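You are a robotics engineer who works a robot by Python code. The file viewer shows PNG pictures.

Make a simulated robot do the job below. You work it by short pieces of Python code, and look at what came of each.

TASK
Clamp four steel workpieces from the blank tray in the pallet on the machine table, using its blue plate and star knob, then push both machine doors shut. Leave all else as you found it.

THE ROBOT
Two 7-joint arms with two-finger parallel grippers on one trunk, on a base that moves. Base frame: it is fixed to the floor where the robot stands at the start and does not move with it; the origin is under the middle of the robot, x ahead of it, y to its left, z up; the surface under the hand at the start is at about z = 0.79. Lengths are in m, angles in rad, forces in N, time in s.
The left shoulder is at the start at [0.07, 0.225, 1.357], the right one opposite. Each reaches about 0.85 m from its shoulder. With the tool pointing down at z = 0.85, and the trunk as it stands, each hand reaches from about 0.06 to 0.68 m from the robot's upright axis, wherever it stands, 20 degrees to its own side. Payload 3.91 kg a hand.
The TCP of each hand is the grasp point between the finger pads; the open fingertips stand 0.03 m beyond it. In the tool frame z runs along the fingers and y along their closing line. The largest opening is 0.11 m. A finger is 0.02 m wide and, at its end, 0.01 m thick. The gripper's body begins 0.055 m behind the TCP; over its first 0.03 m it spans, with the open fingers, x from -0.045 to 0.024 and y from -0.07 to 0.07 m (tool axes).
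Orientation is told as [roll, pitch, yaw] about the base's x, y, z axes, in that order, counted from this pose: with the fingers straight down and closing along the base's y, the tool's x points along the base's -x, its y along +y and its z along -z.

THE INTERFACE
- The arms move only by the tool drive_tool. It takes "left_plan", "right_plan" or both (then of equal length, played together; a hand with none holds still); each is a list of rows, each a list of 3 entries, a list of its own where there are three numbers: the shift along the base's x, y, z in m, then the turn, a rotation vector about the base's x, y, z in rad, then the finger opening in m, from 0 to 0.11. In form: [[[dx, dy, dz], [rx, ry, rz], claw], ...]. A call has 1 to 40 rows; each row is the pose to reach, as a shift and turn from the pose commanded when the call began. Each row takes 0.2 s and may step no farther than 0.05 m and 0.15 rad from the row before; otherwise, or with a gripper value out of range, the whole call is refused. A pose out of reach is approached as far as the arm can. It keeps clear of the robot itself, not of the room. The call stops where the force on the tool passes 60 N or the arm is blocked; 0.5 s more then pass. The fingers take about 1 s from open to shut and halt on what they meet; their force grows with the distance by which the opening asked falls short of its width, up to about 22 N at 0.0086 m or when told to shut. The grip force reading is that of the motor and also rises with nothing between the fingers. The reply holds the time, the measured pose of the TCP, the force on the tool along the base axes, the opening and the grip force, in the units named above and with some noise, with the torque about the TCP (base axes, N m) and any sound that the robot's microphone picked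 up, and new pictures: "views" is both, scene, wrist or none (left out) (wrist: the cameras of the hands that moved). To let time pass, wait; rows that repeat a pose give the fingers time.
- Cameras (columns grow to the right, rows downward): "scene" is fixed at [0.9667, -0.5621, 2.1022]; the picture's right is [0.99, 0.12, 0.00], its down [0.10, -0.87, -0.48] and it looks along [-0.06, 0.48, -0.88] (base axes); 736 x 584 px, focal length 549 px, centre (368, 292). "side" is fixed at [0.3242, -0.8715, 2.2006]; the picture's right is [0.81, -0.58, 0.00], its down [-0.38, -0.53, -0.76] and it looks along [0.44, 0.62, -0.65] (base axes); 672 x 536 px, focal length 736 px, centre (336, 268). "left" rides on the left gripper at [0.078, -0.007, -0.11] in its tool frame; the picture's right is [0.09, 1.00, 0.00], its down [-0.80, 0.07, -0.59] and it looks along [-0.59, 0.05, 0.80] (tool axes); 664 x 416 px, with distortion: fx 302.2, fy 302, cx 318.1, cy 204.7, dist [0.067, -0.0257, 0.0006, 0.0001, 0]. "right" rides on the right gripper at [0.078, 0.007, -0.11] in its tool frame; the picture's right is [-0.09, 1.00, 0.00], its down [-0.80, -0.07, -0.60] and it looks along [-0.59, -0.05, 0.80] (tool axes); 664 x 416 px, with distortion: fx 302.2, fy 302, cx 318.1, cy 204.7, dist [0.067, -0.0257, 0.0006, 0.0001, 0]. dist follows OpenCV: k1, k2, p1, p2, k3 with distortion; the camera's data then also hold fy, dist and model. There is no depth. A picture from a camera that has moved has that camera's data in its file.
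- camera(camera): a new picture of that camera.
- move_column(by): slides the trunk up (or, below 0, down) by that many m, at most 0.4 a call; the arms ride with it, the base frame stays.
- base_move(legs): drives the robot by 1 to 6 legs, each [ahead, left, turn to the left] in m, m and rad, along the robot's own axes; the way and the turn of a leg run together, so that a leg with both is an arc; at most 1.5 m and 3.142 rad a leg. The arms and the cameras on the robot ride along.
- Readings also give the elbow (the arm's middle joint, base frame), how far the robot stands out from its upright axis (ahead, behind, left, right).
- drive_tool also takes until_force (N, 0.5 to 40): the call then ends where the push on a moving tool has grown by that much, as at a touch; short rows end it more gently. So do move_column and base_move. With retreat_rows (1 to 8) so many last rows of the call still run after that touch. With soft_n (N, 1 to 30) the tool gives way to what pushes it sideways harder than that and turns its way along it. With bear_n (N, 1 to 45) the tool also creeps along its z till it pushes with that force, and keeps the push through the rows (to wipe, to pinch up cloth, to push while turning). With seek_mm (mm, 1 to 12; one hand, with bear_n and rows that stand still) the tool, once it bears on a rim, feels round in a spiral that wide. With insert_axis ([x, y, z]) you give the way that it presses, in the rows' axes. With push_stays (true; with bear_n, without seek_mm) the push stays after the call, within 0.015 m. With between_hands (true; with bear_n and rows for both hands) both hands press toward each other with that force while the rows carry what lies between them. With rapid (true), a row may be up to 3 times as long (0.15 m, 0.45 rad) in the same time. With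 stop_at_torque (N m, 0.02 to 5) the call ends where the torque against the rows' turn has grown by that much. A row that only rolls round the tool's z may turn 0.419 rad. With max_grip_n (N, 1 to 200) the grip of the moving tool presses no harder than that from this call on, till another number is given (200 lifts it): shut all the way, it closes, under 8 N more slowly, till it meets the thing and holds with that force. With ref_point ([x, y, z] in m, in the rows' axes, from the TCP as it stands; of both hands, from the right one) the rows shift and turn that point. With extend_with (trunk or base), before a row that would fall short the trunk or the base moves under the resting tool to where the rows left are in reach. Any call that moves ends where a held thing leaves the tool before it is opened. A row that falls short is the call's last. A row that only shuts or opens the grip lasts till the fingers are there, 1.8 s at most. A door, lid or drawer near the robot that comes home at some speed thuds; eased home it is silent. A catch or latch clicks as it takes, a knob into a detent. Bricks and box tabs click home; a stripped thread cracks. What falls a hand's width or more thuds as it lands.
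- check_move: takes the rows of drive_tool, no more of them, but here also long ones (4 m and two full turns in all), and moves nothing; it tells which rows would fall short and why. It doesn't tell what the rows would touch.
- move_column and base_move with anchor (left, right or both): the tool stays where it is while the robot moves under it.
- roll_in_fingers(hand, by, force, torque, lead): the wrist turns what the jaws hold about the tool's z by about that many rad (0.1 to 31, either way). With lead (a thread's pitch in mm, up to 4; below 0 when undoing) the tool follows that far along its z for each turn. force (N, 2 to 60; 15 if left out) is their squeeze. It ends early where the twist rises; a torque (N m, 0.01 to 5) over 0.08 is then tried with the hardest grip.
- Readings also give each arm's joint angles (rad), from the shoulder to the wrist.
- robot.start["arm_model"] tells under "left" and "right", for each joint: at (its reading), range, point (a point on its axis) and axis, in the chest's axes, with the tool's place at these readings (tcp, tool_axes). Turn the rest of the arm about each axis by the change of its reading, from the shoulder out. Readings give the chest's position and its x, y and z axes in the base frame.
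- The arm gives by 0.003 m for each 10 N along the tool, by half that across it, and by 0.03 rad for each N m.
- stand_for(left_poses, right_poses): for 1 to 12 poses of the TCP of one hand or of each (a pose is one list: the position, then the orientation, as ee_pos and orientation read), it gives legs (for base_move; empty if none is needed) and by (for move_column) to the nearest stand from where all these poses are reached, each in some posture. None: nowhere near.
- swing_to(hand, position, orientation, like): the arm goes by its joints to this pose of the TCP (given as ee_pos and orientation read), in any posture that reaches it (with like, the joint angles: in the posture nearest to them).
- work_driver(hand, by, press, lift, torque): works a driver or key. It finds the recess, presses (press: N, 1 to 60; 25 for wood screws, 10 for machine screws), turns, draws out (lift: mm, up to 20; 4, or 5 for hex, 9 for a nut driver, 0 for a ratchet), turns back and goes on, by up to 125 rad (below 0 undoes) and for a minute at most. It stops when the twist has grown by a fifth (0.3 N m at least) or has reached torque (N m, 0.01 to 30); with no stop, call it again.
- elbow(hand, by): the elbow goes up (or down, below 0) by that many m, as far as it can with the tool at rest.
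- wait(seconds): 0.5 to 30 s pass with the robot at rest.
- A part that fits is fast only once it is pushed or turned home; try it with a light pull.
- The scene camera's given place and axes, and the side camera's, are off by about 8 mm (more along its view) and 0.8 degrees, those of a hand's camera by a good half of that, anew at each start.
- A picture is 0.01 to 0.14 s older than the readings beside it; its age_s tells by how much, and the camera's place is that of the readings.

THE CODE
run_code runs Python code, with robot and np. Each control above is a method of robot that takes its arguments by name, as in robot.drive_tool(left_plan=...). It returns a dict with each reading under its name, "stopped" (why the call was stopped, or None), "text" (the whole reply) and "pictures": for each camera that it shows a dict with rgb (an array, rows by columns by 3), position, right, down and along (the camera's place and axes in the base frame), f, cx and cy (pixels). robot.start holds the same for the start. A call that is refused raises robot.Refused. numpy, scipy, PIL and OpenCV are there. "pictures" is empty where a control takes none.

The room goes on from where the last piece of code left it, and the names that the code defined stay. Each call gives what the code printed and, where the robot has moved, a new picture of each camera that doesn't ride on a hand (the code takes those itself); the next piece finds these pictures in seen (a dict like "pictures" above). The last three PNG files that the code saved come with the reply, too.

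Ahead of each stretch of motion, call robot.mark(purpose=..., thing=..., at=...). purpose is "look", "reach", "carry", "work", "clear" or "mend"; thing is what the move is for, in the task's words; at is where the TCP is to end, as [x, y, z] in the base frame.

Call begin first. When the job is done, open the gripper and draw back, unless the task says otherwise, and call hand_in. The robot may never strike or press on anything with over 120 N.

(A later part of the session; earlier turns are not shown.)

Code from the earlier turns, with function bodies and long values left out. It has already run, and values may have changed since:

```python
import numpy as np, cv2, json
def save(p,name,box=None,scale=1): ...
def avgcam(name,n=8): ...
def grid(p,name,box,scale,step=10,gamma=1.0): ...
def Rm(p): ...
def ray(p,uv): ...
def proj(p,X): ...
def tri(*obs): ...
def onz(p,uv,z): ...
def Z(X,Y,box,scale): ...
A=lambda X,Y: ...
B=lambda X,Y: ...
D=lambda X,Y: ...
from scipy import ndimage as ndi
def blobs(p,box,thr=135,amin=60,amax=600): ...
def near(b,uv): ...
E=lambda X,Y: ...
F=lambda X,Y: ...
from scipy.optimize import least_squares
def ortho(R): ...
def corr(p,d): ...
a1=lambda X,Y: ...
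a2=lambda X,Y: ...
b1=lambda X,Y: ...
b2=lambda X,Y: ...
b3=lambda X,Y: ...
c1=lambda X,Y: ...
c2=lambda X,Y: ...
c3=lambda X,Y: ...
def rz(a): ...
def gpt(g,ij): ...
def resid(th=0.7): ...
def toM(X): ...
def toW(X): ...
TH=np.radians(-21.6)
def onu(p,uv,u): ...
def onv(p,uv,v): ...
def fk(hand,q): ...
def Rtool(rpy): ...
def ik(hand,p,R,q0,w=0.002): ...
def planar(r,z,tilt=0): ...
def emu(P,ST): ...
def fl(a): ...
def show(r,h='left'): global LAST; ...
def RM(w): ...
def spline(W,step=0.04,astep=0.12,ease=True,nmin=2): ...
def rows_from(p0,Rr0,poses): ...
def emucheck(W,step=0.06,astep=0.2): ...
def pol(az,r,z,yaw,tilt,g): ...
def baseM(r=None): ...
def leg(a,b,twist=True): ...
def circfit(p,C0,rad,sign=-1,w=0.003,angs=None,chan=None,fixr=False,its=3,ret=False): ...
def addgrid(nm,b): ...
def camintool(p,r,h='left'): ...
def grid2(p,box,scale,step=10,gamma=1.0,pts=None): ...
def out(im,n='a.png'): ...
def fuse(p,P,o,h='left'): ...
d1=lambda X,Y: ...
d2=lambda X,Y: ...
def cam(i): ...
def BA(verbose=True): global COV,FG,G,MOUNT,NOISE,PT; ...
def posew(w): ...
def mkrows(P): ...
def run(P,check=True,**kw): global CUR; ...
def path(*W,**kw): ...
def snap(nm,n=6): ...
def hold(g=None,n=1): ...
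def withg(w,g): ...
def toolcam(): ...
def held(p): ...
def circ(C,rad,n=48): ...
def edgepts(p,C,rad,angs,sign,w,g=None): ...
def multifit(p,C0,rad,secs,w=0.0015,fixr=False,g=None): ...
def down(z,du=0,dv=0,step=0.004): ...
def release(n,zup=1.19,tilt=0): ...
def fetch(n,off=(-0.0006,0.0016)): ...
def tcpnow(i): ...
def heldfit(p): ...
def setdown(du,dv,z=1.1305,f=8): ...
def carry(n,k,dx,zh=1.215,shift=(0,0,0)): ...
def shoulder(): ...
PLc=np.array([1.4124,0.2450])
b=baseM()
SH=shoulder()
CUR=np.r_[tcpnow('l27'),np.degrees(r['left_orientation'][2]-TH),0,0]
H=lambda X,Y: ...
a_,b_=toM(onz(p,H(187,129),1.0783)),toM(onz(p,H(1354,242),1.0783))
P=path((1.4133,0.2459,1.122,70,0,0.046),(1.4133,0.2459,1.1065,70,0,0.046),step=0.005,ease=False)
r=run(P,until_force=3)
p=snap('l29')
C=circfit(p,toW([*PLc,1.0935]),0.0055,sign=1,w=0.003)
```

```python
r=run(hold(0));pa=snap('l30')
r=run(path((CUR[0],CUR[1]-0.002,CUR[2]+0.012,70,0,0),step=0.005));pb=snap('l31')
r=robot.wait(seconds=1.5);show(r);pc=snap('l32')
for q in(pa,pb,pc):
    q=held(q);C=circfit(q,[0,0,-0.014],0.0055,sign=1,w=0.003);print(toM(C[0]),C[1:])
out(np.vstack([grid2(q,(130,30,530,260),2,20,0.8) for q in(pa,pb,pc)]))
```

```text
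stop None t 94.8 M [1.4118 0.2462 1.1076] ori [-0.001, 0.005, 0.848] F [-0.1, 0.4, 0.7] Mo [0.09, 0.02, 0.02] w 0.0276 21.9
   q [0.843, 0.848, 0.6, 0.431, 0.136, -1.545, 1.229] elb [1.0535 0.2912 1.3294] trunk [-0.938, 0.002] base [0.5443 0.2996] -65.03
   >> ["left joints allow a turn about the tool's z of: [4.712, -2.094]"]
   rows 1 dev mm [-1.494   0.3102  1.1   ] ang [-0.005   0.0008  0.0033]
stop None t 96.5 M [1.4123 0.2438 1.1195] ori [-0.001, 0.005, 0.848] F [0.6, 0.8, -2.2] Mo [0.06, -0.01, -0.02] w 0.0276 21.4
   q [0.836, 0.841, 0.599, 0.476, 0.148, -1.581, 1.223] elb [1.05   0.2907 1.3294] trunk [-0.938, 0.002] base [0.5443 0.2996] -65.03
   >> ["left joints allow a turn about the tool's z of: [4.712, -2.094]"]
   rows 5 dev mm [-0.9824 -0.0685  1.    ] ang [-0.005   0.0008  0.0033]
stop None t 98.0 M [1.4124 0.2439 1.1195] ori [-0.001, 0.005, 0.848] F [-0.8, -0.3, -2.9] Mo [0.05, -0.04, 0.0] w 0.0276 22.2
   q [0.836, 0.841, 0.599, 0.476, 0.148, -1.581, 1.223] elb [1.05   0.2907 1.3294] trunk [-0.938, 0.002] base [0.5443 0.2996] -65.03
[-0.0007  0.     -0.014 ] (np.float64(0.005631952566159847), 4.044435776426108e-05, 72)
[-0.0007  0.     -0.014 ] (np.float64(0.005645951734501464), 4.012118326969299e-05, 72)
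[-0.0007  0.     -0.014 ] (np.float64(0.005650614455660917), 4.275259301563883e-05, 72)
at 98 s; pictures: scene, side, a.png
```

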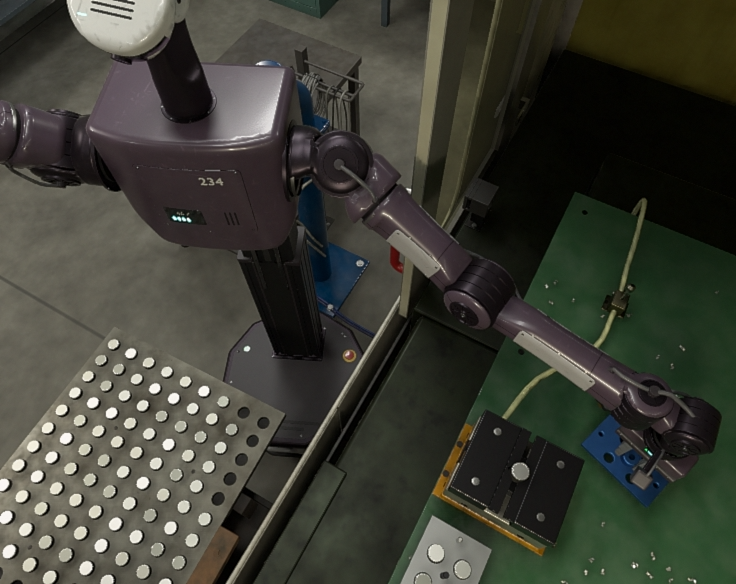

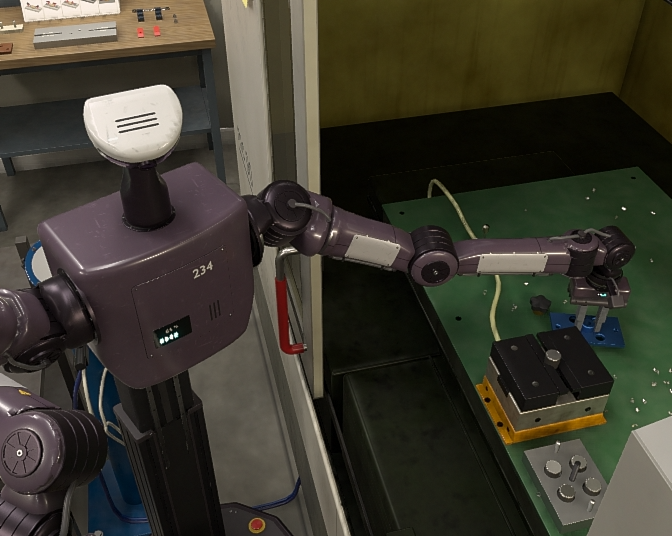

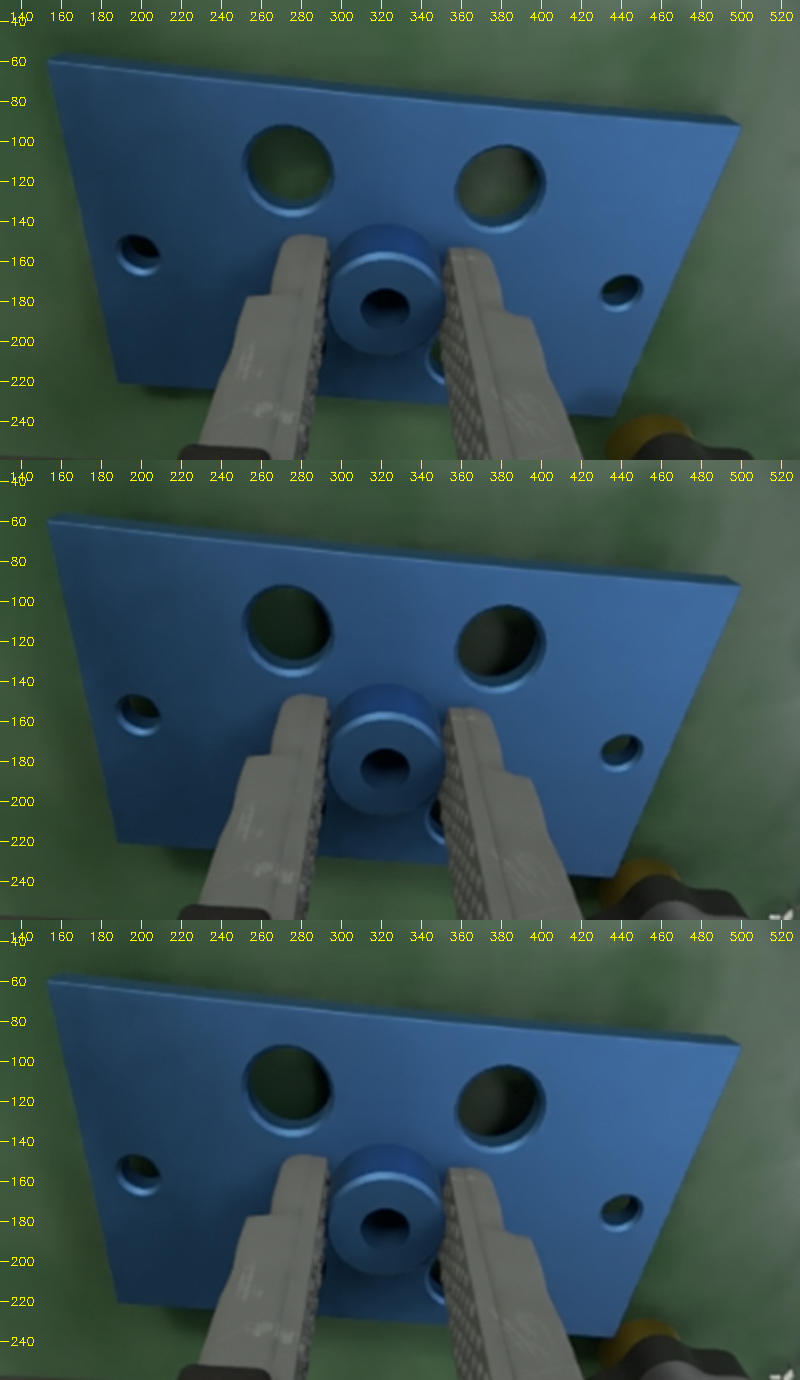

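```python
sc,sd=cam('sc'),cam('sd')
KN=toM(onz(sc,Z(276,199,(570,370),7),1.101));print('knob',KN)
# height of the hose beside the plate's first place
o,d=ray(cam('l23'),(200,0))
for z in(1.08,1.09,1.10,1.11,1.12):
    X=o+d*(z-o[2])/d[2];print(toM(X),proj(sd,X),proj(sc,X))
CUR[:3]+=[-0.001,0,0.001]
robot.mark(purpose='carry',thing='blue plate onto the pallet',at=fl(toW([1.199,-0.091,1.149])))
P=path((1.412,0.233,1.128,70,0,0),(1.410,0.230,1.17,70,0,0),(1.408,0.230,1.225,69,0,0),pol(-11,0.634,1.275,62,0,0),step=0.03,astep=0.08)
r=run(P);p=snap('l33')
q=held(p);C=circfit(q,[0,0,-0.014],0.0055,sign=1,w=0.003);print(toM(C[0]),C[1:])
out(grid2(p,(0,0,664,300),2,50,0.8))
```

```text
knob [1.3465 0.3302 1.101 ]
[1.2485 0.3359 1.08  ] [[495.9126 314.182 ]] [[556.8874 375.3223]]
[1.2442 0.3348 1.09  ] [[494.9515 311.5979]] [[556.1042 373.024 ]]
[1.2398 0.3336 1.1   ] [[493.9805 308.9872]] [[555.3088 370.6899]]
[1.2355 0.3324 1.11  ] [[492.9995 306.3494]] [[554.501  368.3192]]
[1.2312 0.3312 1.12  ] [[492.0083 303.6842]] [[553.6803 365.911 ]]
stop None t 100.1 M [1.4064 0.2176 1.2741] ori [-0.002, 0.005, 0.702] F [0.4, -0.1, -2.6] Mo [0.01, -0.04, 0.0] w 0.0276 22.0
   q [1.012, 0.881, 0.417, 0.7, 0.112, -1.925, 1.161] elb [1.0624 0.282  1.3595] trunk [-0.938, 0.002] base [0.5443 0.2996] -65.03
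   >> ["left joints allow a turn about the tool's z of: [0.873, -2.443]"]
   rows 8 dev mm [ 0.1327  0.7624 -0.9   ] ang [-0.0054  0.0006 -0.0031]
[-0.0008  0.     -0.014 ] (np.float64(0.005649654921389537), 4.827854243379939e-05, 72)
at 100 s; pictures: scene, side, a.png
```

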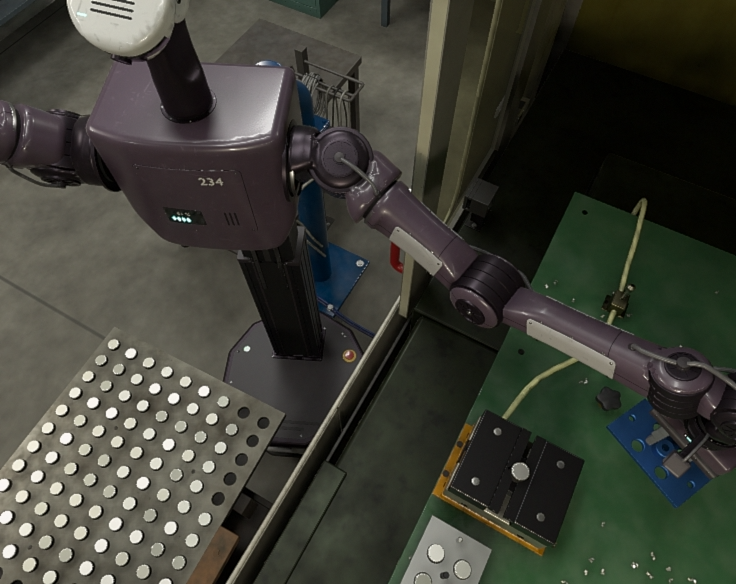

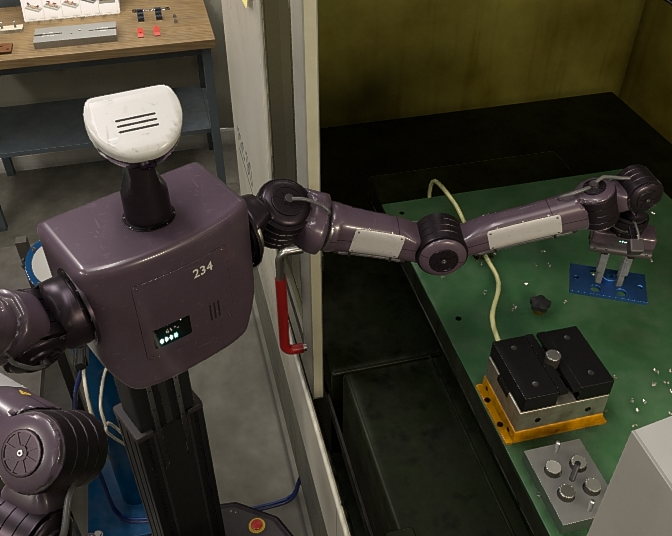

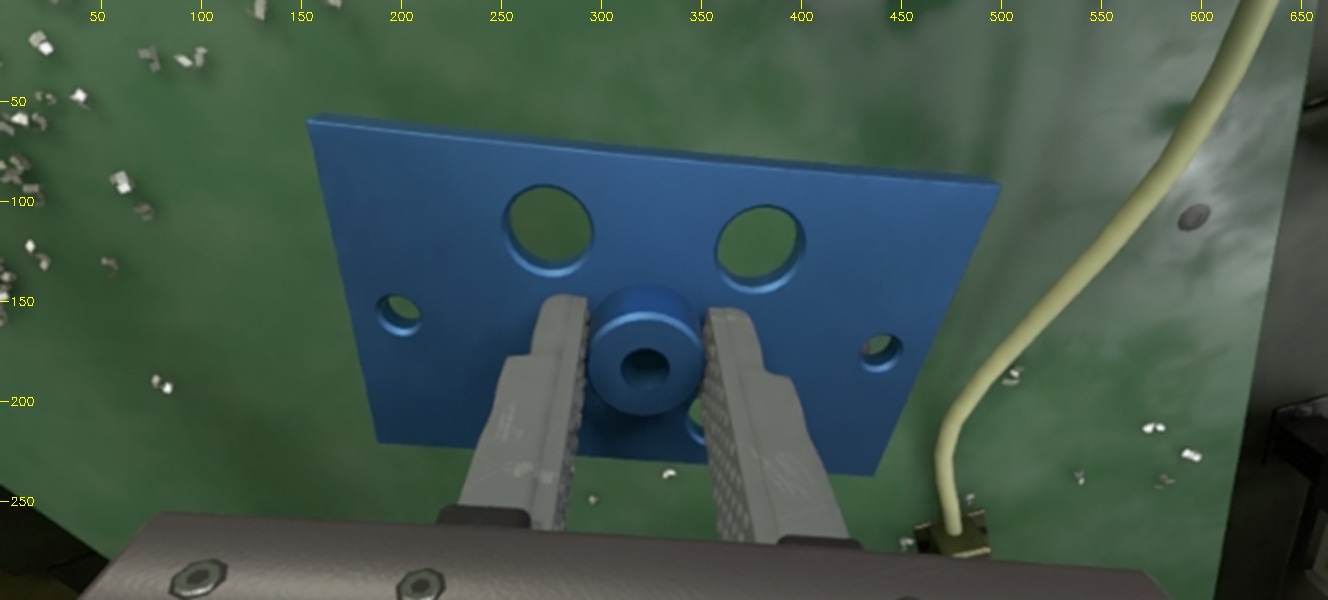

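```python
P=path(pol(-25,0.637,1.283,32,0,0),pol(-41.5,0.636,1.275,4,0,0),(1.2035,-0.0945,1.228,0,0,0),(1.1995,-0.091,1.194,0,0,0),step=0.03,astep=0.08)
r=run(P);p=snap('l34');sd34=avgcam('side')
q=held(p);C=circfit(q,[0,0,-0.014],0.0055,sign=1,w=0.003);print(toM(C[0]),C[1:])
out(grid2(p,(80,0,580,280),3,20,0.8));out(grid2(sd34,(510,410,630,536),6,10,0.8),'c.png')
```

```text
stop None t 104.9 M [ 1.2004 -0.0887  1.1934] ori [0.001, 0.005, -0.373] F [0.2, -0.4, -3.0] Mo [0.03, -0.02, 0.0] w 0.0276 22.0
   q [0.883, 0.264, 0.271, 1.031, -0.119, -1.944, 0.878] elb [0.9512 0.1564 1.2734] trunk [-0.938, 0.002] base [0.5443 0.2996] -65.03
   >> ["left joints allow a turn about the tool's z of: [0.349, -3.491]"]
   rows 19 dev mm [ 0.8644  2.2514 -0.6   ] ang [0.001 0.005 0.004]
[-0.0007  0.     -0.014 ] (np.float64(0.00567928028532008), 3.646323678020615e-05, 72)
at 105 s; pictures: scene, side, a.png, c.png
```

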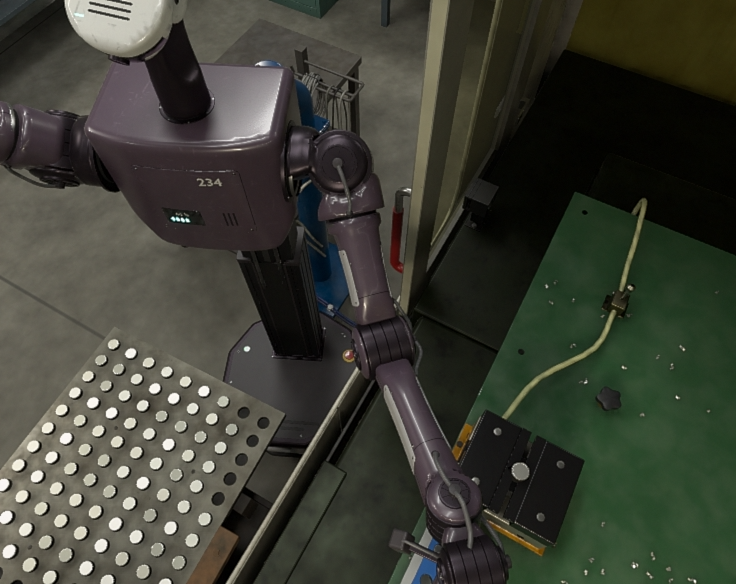

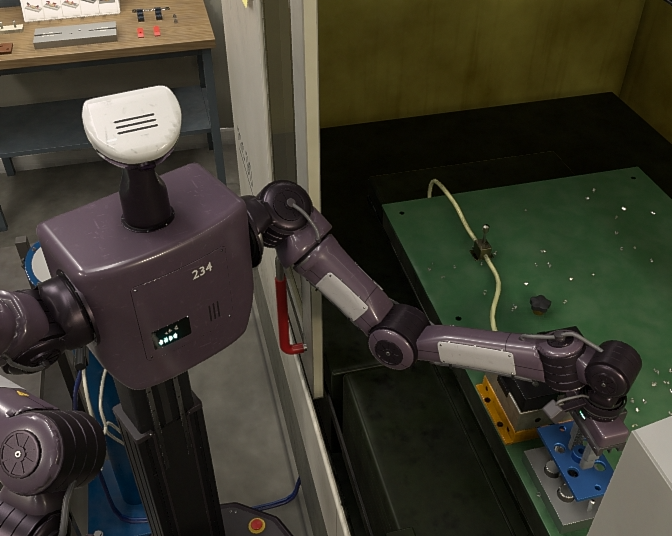

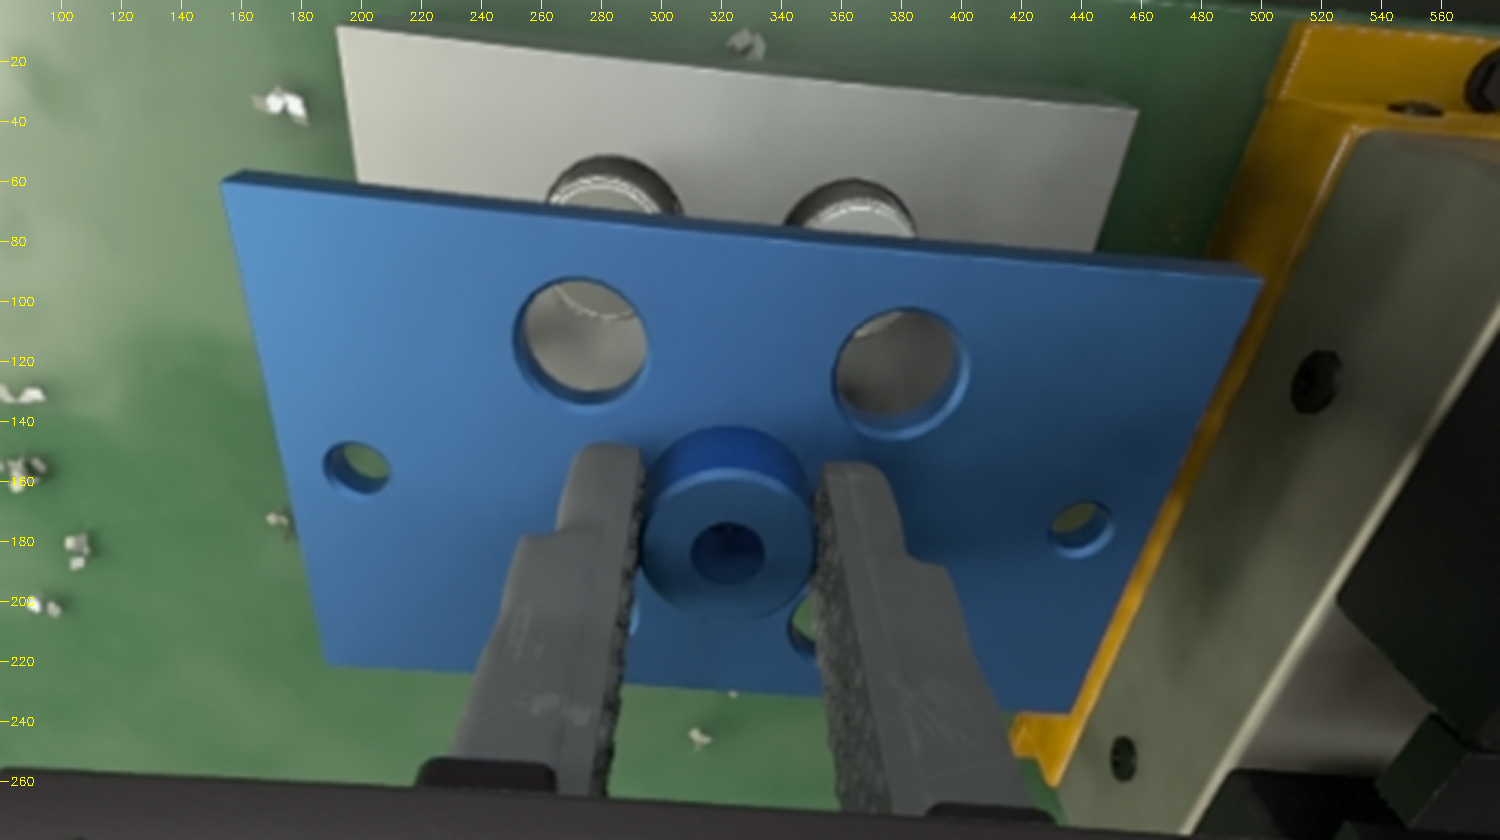

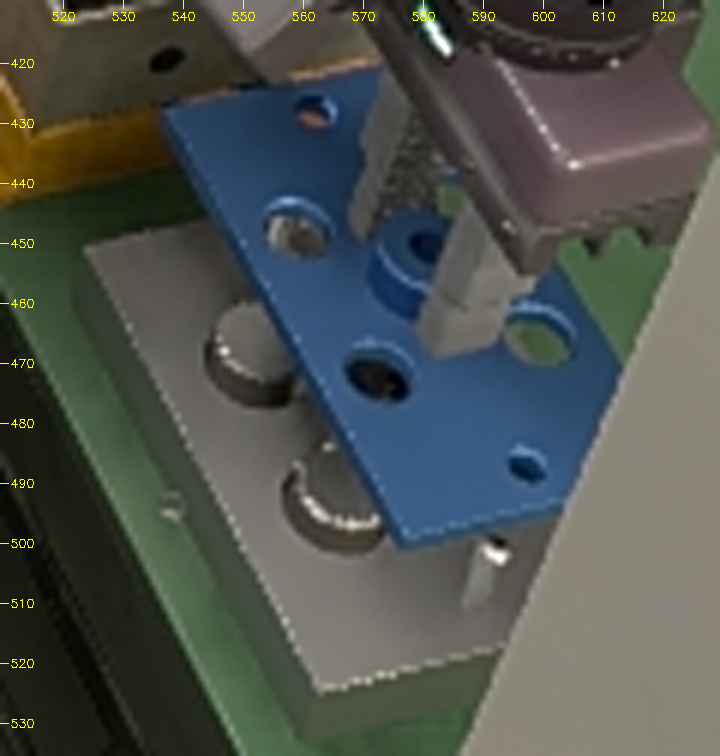

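```python
def lineedges(p,c,yaw,segs,g,w=0.003,sign=0):
    # segs: list of (point a, point b, outward normal) in the part's frame; returns pixel edges with the side they belong to
    o=[];R=rz(np.radians(yaw))
    for a,b,nv in segs:
        a,b,nv=np.r_[a,0],np.r_[b,0],np.r_[nv,0]
        for s in np.linspace(0,1,max(4,int(np.linalg.norm(b-a)/0.002))):
            t=np.linspace(-w,w,61);X=c+(a+(b-a)*s+t[:,None]*nv)@R.T;uv=proj(p,toW(X))
            if uv.min()<1 or uv[:,0].max()>662 or uv[:,1].max()>414: continue
            v=ndi.map_coordinates(g,[uv[:,1],uv[:,0]],order=3,prefilter=False);dv=np.gradient(ndi.gaussian_filter1d(v,1.5));dv=np.abs(dv) if sign==0 else sign*dv;k=np.argmax(dv)
            if 1<k<59: o.append((uv[k],nv,a@nv))
    return o
def rectfit(p,c,yaw,segs,g,freez=True,sign=0,w=0.003):
    c=np.array(c,float)
    for it in range(3):
        o=lineedges(p,c,yaw,segs,g,w,sign);rays=np.array([toM(ray(p,e[0])[1]) for e in o]);O=toM(p['position']);N=np.array([e[1] for e in o]);Dd=np.array([e[2] for e in o]);z0=c[2]
        def f(x):
            z=x[2] if freez else z0
            X=O+rays*((z-O[2])/rays[:,2])[:,None];return ((((X-[x[0],x[1],z])@rz(x[3]))*N).sum(1)-Dd)
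        s=least_squares(f,[*c,np.radians(yaw)],loss='cauchy',f_scale=0.0002,x_scale=0.001);c=s.x[:3].copy();yaw=np.degrees(s.x[3]);w=max(w*0.6,0.001)
        if not freez:c[2]=z0
    return c,yaw,np.median(np.abs(s.fun)),len(o)
print(toM(PT['pal_c1']),toM(PT['pal_c2']))
pp=cam('l22');hx,hy=0.055,0.075
full=[((-hx,-.07),(-hx,.07),(-1,0)),((hx,-.07),(hx,.05),(1,0)),((-.05,-hy),(.05,-hy),(0,-1)),((-.05,hy),(-.015,hy),(0,1))]
print('l22',rectfit(pp,[1.199,-0.0907,1.0975],0,full,pp['rgbf'][:,:,2],sign=-1))
def palplate(i):
    p=cam(i);g=p['rgbf']
    sp=[((-hx,-.072),(-hx,.072),(-1,0)),((-.053,-hy),(-.036,-hy),(0,-1)),((-.053,hy),(-.036,hy),(0,1))]
    a=rectfit(p,[1.199,-0.0907,1.0975],0,sp,g[:,:,0],sign=-1);print('pallet',a,'fixed z',rectfit(p,[1.199,-0.0907,1.0975],0,sp,g[:,:,0],sign=-1,freez=False))
    t=tcpnow(i);print('tcp',t)
    sl=[((-.038,-.072),(.04,-.072),(0,-1)),((-.038,.072),(.04,.072),(0,1)),((.042,-.07),(.042,-.048),(1,0)),((.042,.062),(.042,.07),(1,0)),((.042,-.012),(.042,.015),(1,0)),((-.042,-.07),(-.042,.07),(-1,0))]
    b=rectfit(p,t+[-0.0008,0,-0.0295],0,sl,g[:,:,2]-0.7*g[:,:,0],sign=-1,w=0.0012);print('plate',b)
    C=circfit(p,toW(t+[-0.0008,0,-0.0143]),0.0056,sign=1,w=0.002);print('boss hole',toM(C[0]),C[1:])
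    return a,b
a,b=palplate('l34')
H=lambda X,Y:Z(X,Y,(80,0),3);z=b[0][2]
print(toM(onz(p,H(357,467),z)),toM(onz(p,H(1081,528),z)))
```

```text
[ 1.1443 -0.0158  1.097 ] [ 1.2543 -0.0161  1.097 ]
l22 (array([ 1.1991, -0.0904,  1.0967]), np.float64(-0.17140836672350743), np.float64(7.231187575366949e-05), 197)
pallet (array([ 1.2003, -0.0897,  1.0962]), np.float64(-0.06736792505123575), np.float64(3.896796080557485e-05), 88) fixed z (array([ 1.2001, -0.0902,  1.0975]), np.float64(-0.06831334255634654), np.float64(4.14993913014465e-05), 88)
tcp [ 1.2    -0.0888  1.193 ]
plate (array([ 1.1996, -0.0887,  1.1619]), np.float64(-0.06265385668196771), np.float64(6.460141537362532e-05), 176)
boss hole [ 1.1993 -0.0888  1.1787] (np.float64(0.0056825956436829), 3.7181402090005235e-05, 72)
[ 1.1987 -0.149   1.1619] [ 1.1995 -0.0286  1.1619]
at 105 s; pictures: none, as the robot has not moved
```

```python
r=setdown(0.0010,-0.0011,z=1.167,f=5)
p=snap('l35');a,b=palplate('l35')
out(grid2(p,(80,0,580,280),3,20,0.8))
```

```text
stop None t 107.0 M [ 1.2011 -0.0906  1.1669] ori [0.001, 0.005, -0.373] F [-1.4, -0.8, -3.1] Mo [0.0, -0.01, -0.02] w 0.0276 22.2
   q [0.855, 0.262, 0.272, 0.998, -0.113, -1.885, 0.874] elb [0.9483 0.1599 1.2695] trunk [-0.938, 0.002] base [0.5443 0.2996] -65.03
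   >> ["left joints allow a turn about the tool's z of: [0.349, -3.491]"]
   rows 9 dev mm [ 0.6006  1.4918 -0.1   ] ang [0.001 0.005 0.004]
pallet (array([ 1.1994, -0.09  ,  1.0968]), np.float64(-0.10488436089414872), np.float64(3.6260032253085384e-05), 88) fixed z (array([ 1.1993, -0.0902,  1.0975]), np.float64(-0.10576309492517913), np.float64(3.6764241924877594e-05), 88)
tcp [ 1.2005 -0.0905  1.167 ]
plate (array([ 1.2002, -0.0902,  1.136 ]), np.float64(-0.0757037427791855), np.float64(6.738440785703306e-05), 176)
boss hole [ 1.1999 -0.0904  1.1527] (np.float64(0.005663031997021777), 3.9785929049805484e-05, 72)
at 107 s; pictures: scene, side, a.png
```

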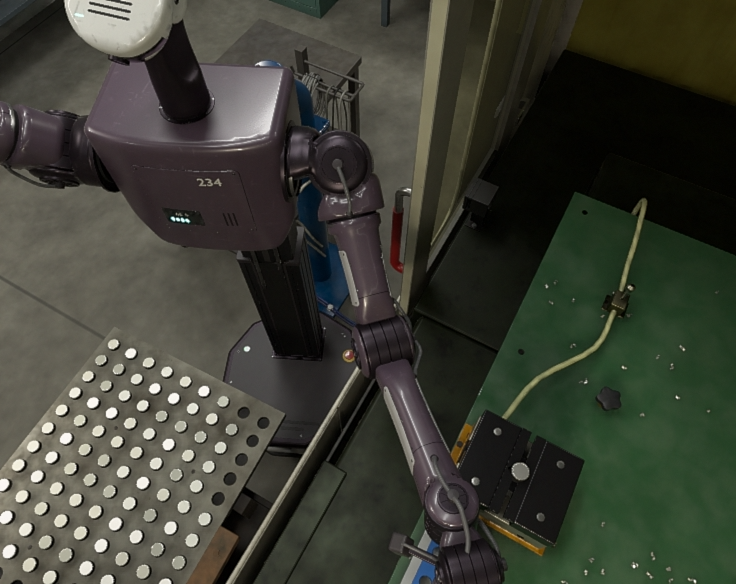

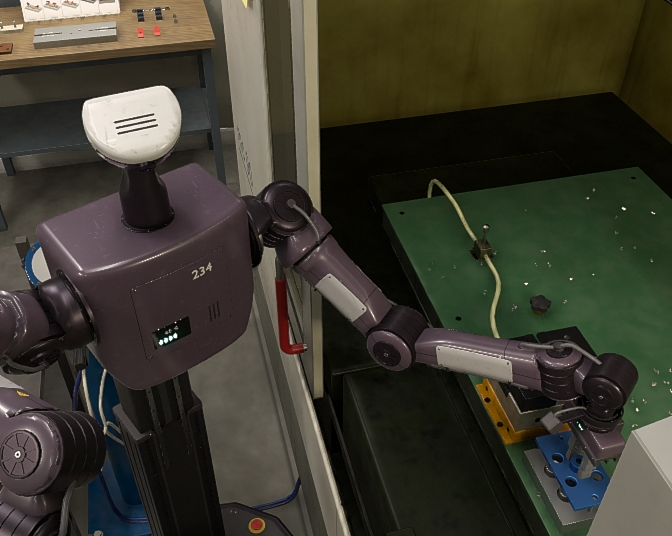

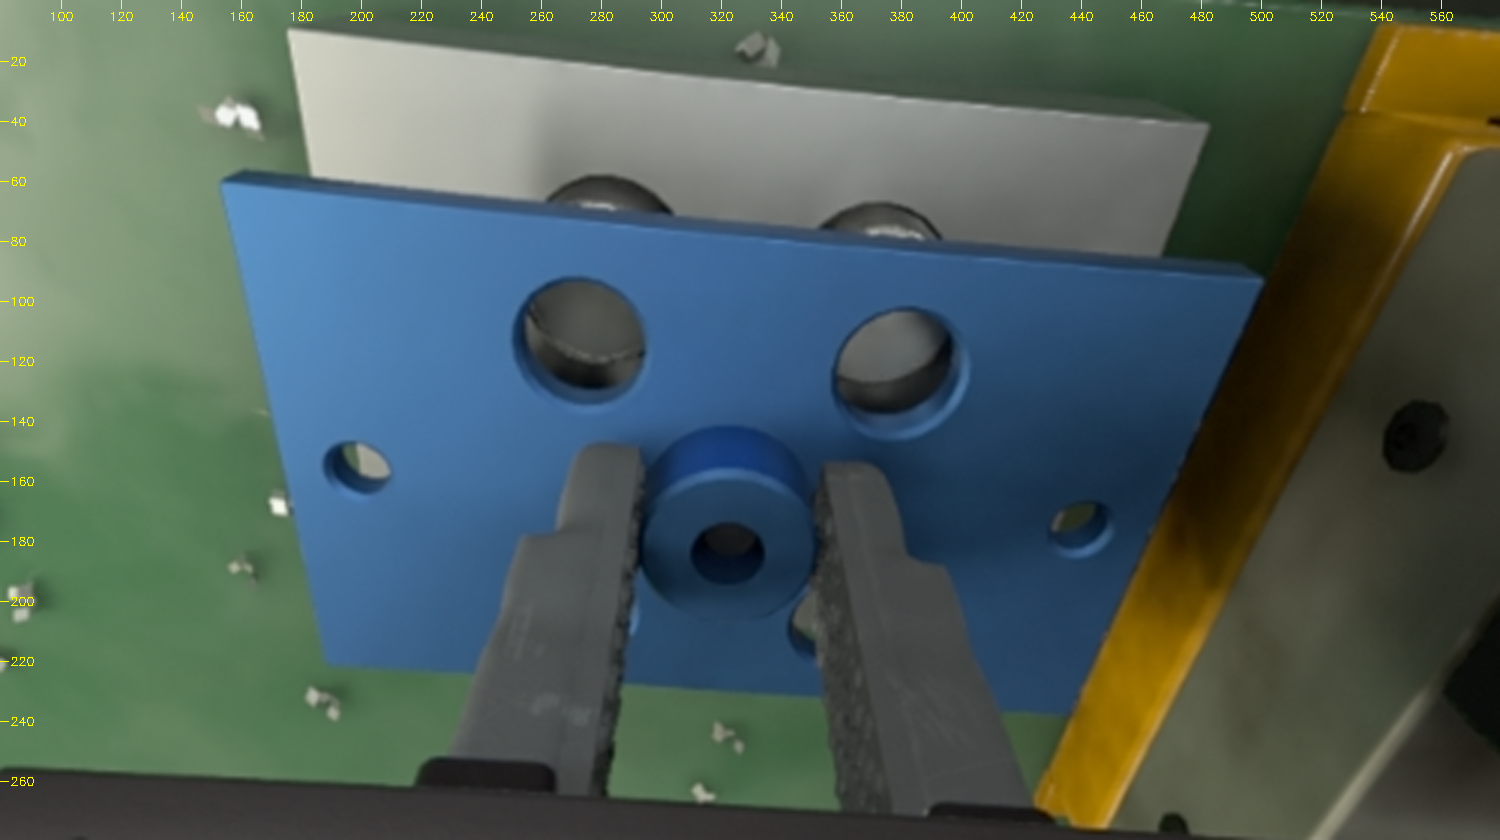

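```python
r=setdown(-0.0004,0.0002,z=1.1445,f=8)
p=snap('l36');a,b=palplate('l36')
out(grid2(p,(80,0,580,280),3,20,0.8))
```

```text
stop stopped in row 8 (left hand): the force on the tool changed by as much as was asked; the commanded pose now lies on the row's line, as far along as the tool got t 109.4 M [ 1.1995 -0.0907  1.1501] ori [0.001, 0.004, -0.373] F [0.4, 2.5, 0.2] Mo [-0.02, -0.01, -0.01] w 0.0276 22.5
   q [0.84, 0.26, 0.271, 0.974, -0.108, -1.843, 0.873] elb [0.9495 0.1596 1.2675] trunk [-0.938, 0.002] base [0.5443 0.2996] -65.03
   >> ["left joints allow a turn about the tool's z of: [0.524, -3.491]", "stopped in row 8 (left hand): the force on the tool changed by as much as was asked; the commanded pose now lies on the row's line, as far along as the tool got"]
pallet (array([ 1.1992, -0.0887,  1.0975]), np.float64(-0.14535238567554576), np.float64(3.9232635903545254e-05), 88) fixed z (array([ 1.1992, -0.0887,  1.0975]), np.float64(-0.14579963653524575), np.float64(3.87488968332933e-05), 88)
tcp [ 1.1998 -0.0896  1.1498]
plate (array([ 1.1994, -0.0894,  1.1186]), np.float64(-0.21738182425342495), np.float64(6.660913078325101e-05), 176)
boss hole [ 1.199  -0.0894  1.1355] (np.float64(0.005778601623715225), 0.00011542413071786257, 56)
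at 109 s; pictures: scene, side, a.png
```

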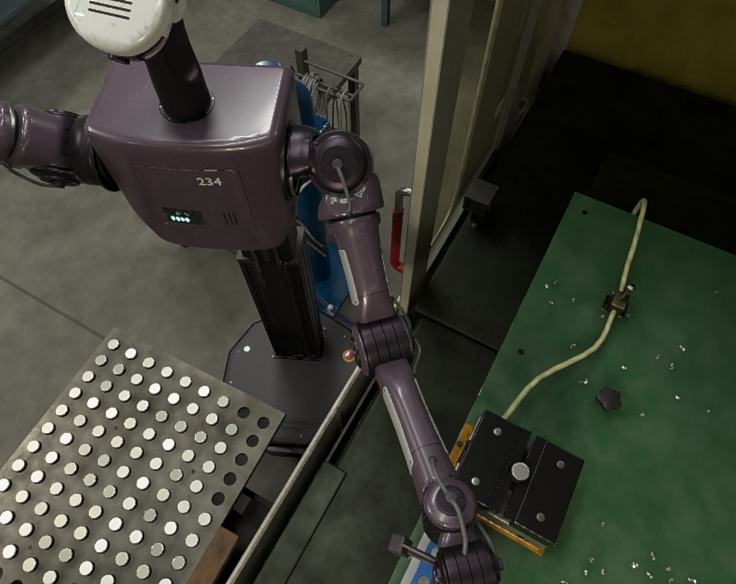

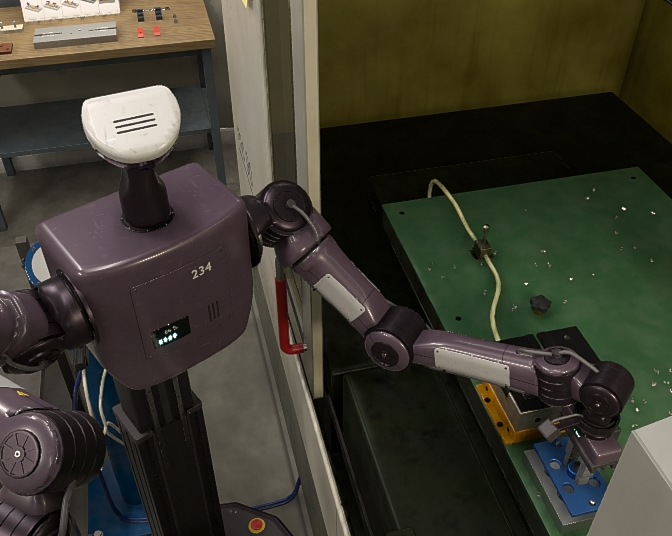

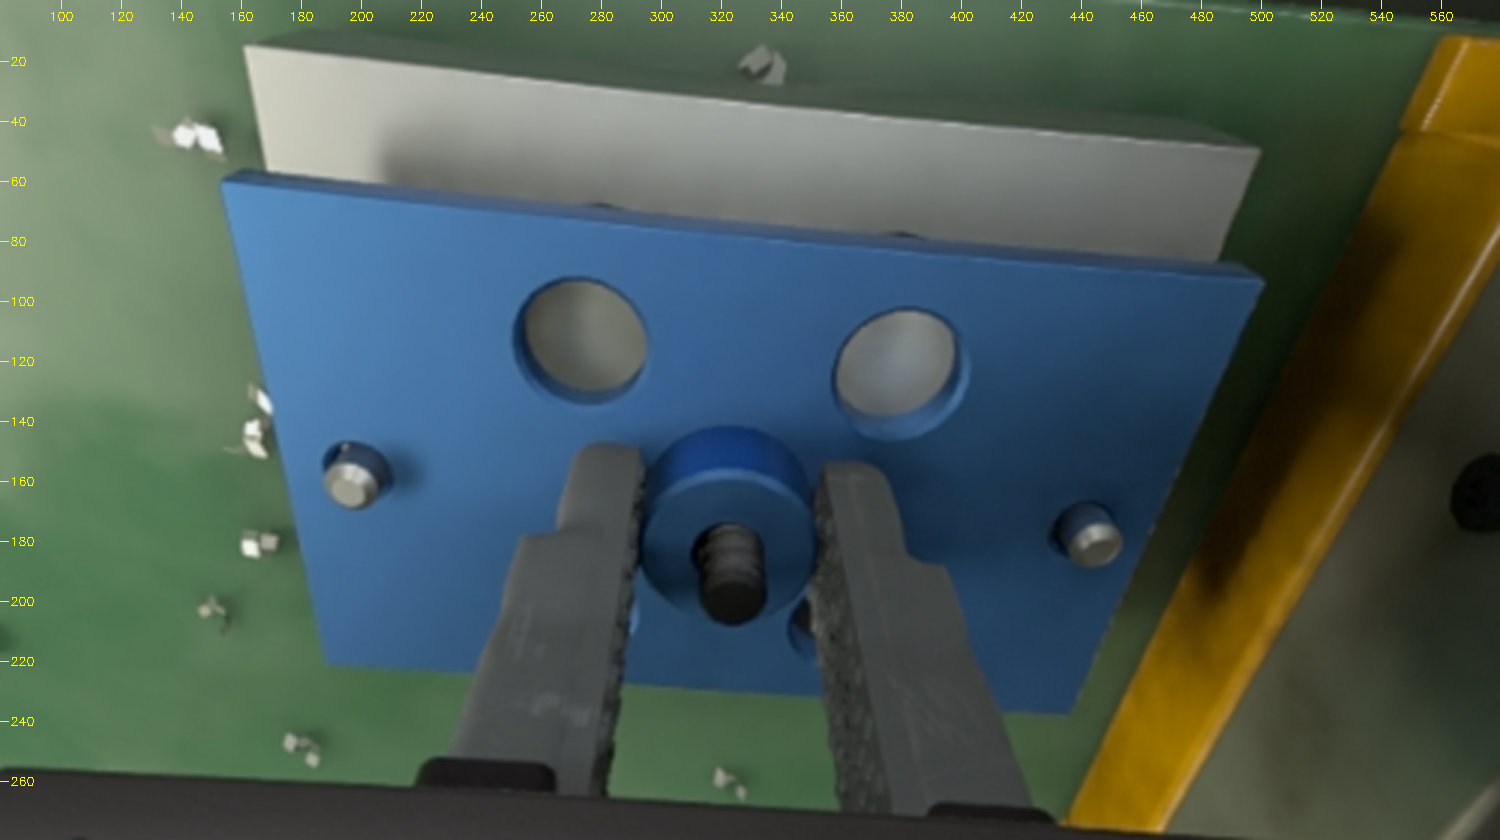

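```python
robot.mark(purpose='clear',thing='blue plate',at=fl(toW([CUR[0],CUR[1],1.2])))
w=withg(CUR,0.045);r=run([w]+list(spline([w,(CUR[0],CUR[1],1.2,0,0,0.06)],step=0.04)))
p=snap('l37');sc37=avgcam('scene');sd37=avgcam('side')
def topview(p,c,half=0.04,res=0.0001,gamma=0.6):
    n=int(2*half/res);xs=(np.arange(n)-n/2+0.5)*res
    U,V=np.meshgrid(xs,-xs);X=toW(np.stack([U+c[0],V+c[1],0*U+c[2]],-1).reshape(-1,3));uv=proj(p,X).reshape(n,n,2).astype(np.float32)
    im=cv2.remap(p['rgbf'].astype(np.float32),uv[...,0],uv[...,1],cv2.INTER_CUBIC).clip(0,255);im=(255*(im/255)**gamma).astype(np.uint8)
    for k in np.arange(-half,half,0.01):
        for l in np.arange(-half,half,0.01): cv2.circle(im,(int(n/2+k/res),int(n/2+l/res)),2 if abs(k)+abs(l)>1e-6 else 4,(255,255,0),-1)
    return im
scc=corr(sc37,MOUNT['scene']);sdc=corr(sd37,MOUNT['side'])
out(np.hstack([topview(scc,KN),topview(sdc,KN)]),'b.png')
out(np.hstack([grid2(p,(130,0,530,250),2,20,0.8),grid2(cam('l36'),(300,165,350,215),10,10,0.6)]))
print(toM(PT['doorb']))
```

```text
stop None t 111.5 M [ 1.1996 -0.0916  1.2003] ori [0.003, 0.005, -0.373] F [0.2, -0.1, 1.1] Mo [-0.01, -0.01, -0.02] w 0.0598 0.0
   q [0.897, 0.267, 0.258, 1.023, -0.101, -1.95, 0.866] elb [0.9536 0.154  1.2807] trunk [-0.938, 0.002] base [0.5443 0.2996] -65.03
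   >> ["left joints allow a turn about the tool's z of: [0.349, -3.491]"]
   rows 4 dev mm [-0.2367 -0.345   0.3   ] ang [0.003 0.005 0.004]
[0.8819 0.4432 0.7839]
at 112 s; pictures: scene, side, b.png, a.png
```

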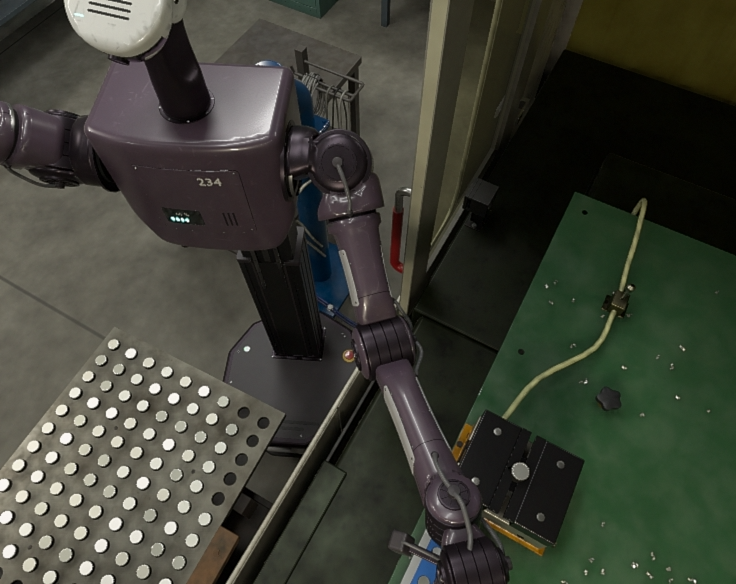

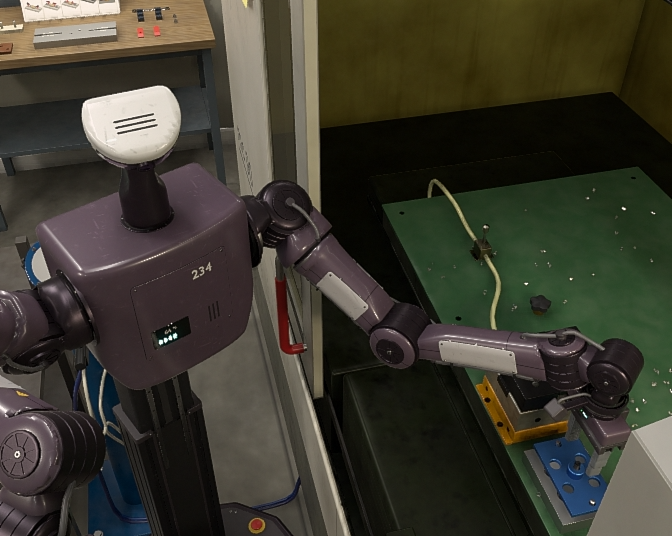

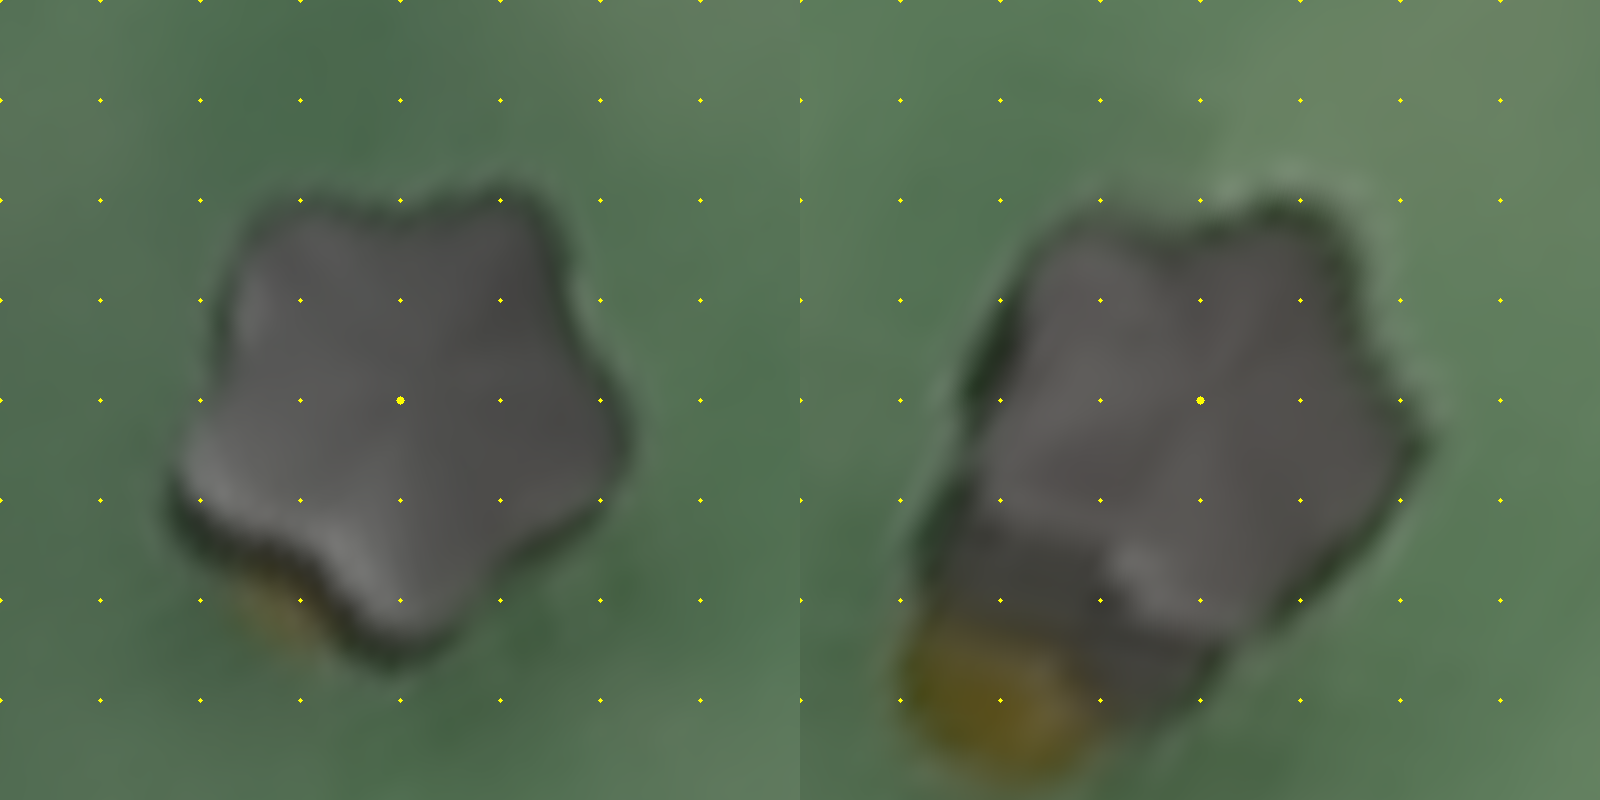

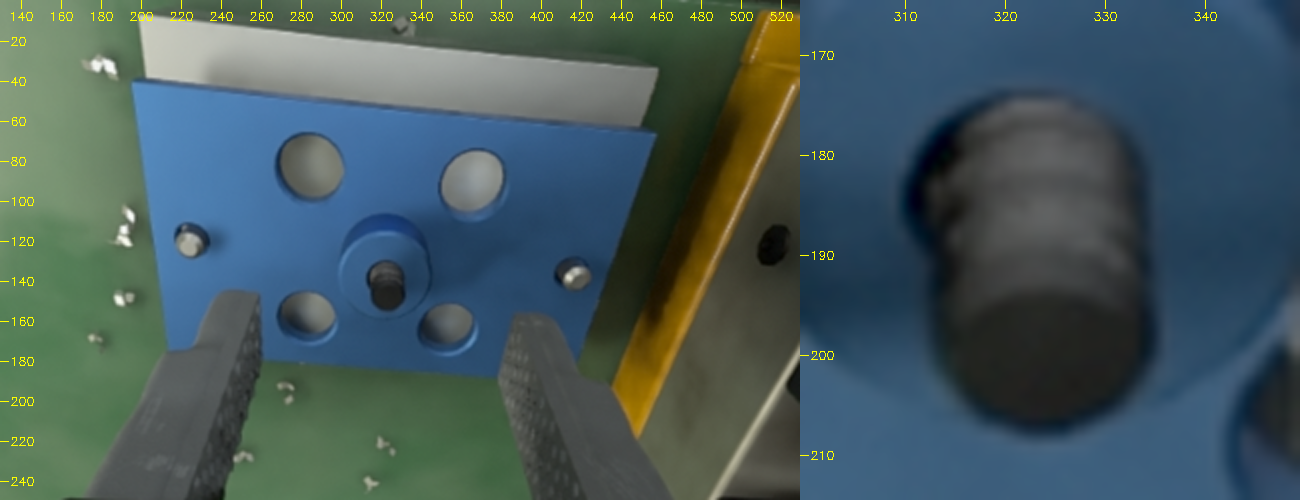

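```python
robot.mark(purpose='reach',thing='star knob',at=fl(toW([KN[0],KN[1],1.11])))
P=path(pol(-43,0.632,1.262,10,0,0.062),pol(-25,0.633,1.268,50,0,0.066),pol(-9,0.612,1.235,85,2,0.066),(1.354,0.322,1.178,93.5,1,0.066),(KN[0],KN[1],1.146,93.5,0,0.066),step=0.042)
r=run(P);p=snap('l38')
out(grid2(p,(130,30,530,280),3,10,0.6));out(np.hstack([topview(p,KN),topview(p,KN+[0,0,-0.003])]),'b.png');print(tcpnow('l38'))
```

```text
stop None t 116.5 M [1.3465 0.3317 1.1461] ori [-0.001, 0.004, 1.256] F [-0.7, 0.3, -0.2] Mo [0.0, 0.0, 0.03] w 0.0659 0.0
   q [0.342, 0.747, 0.796, 1.077, 0.66, -1.929, 1.124] elb [1.0057 0.3462 1.2516] trunk [-0.938, 0.002] base [0.5443 0.2996] -65.03
   >> ["left joints allow a turn about the tool's z of: [1.047, -2.443]"]
   rows 19 dev mm [-0.041   1.4444  0.1   ] ang [-0.0039 -0.0012  0.0011]
[1.3473 0.3308 1.146 ]
at 116 s; pictures: scene, side, a.png, b.png
```

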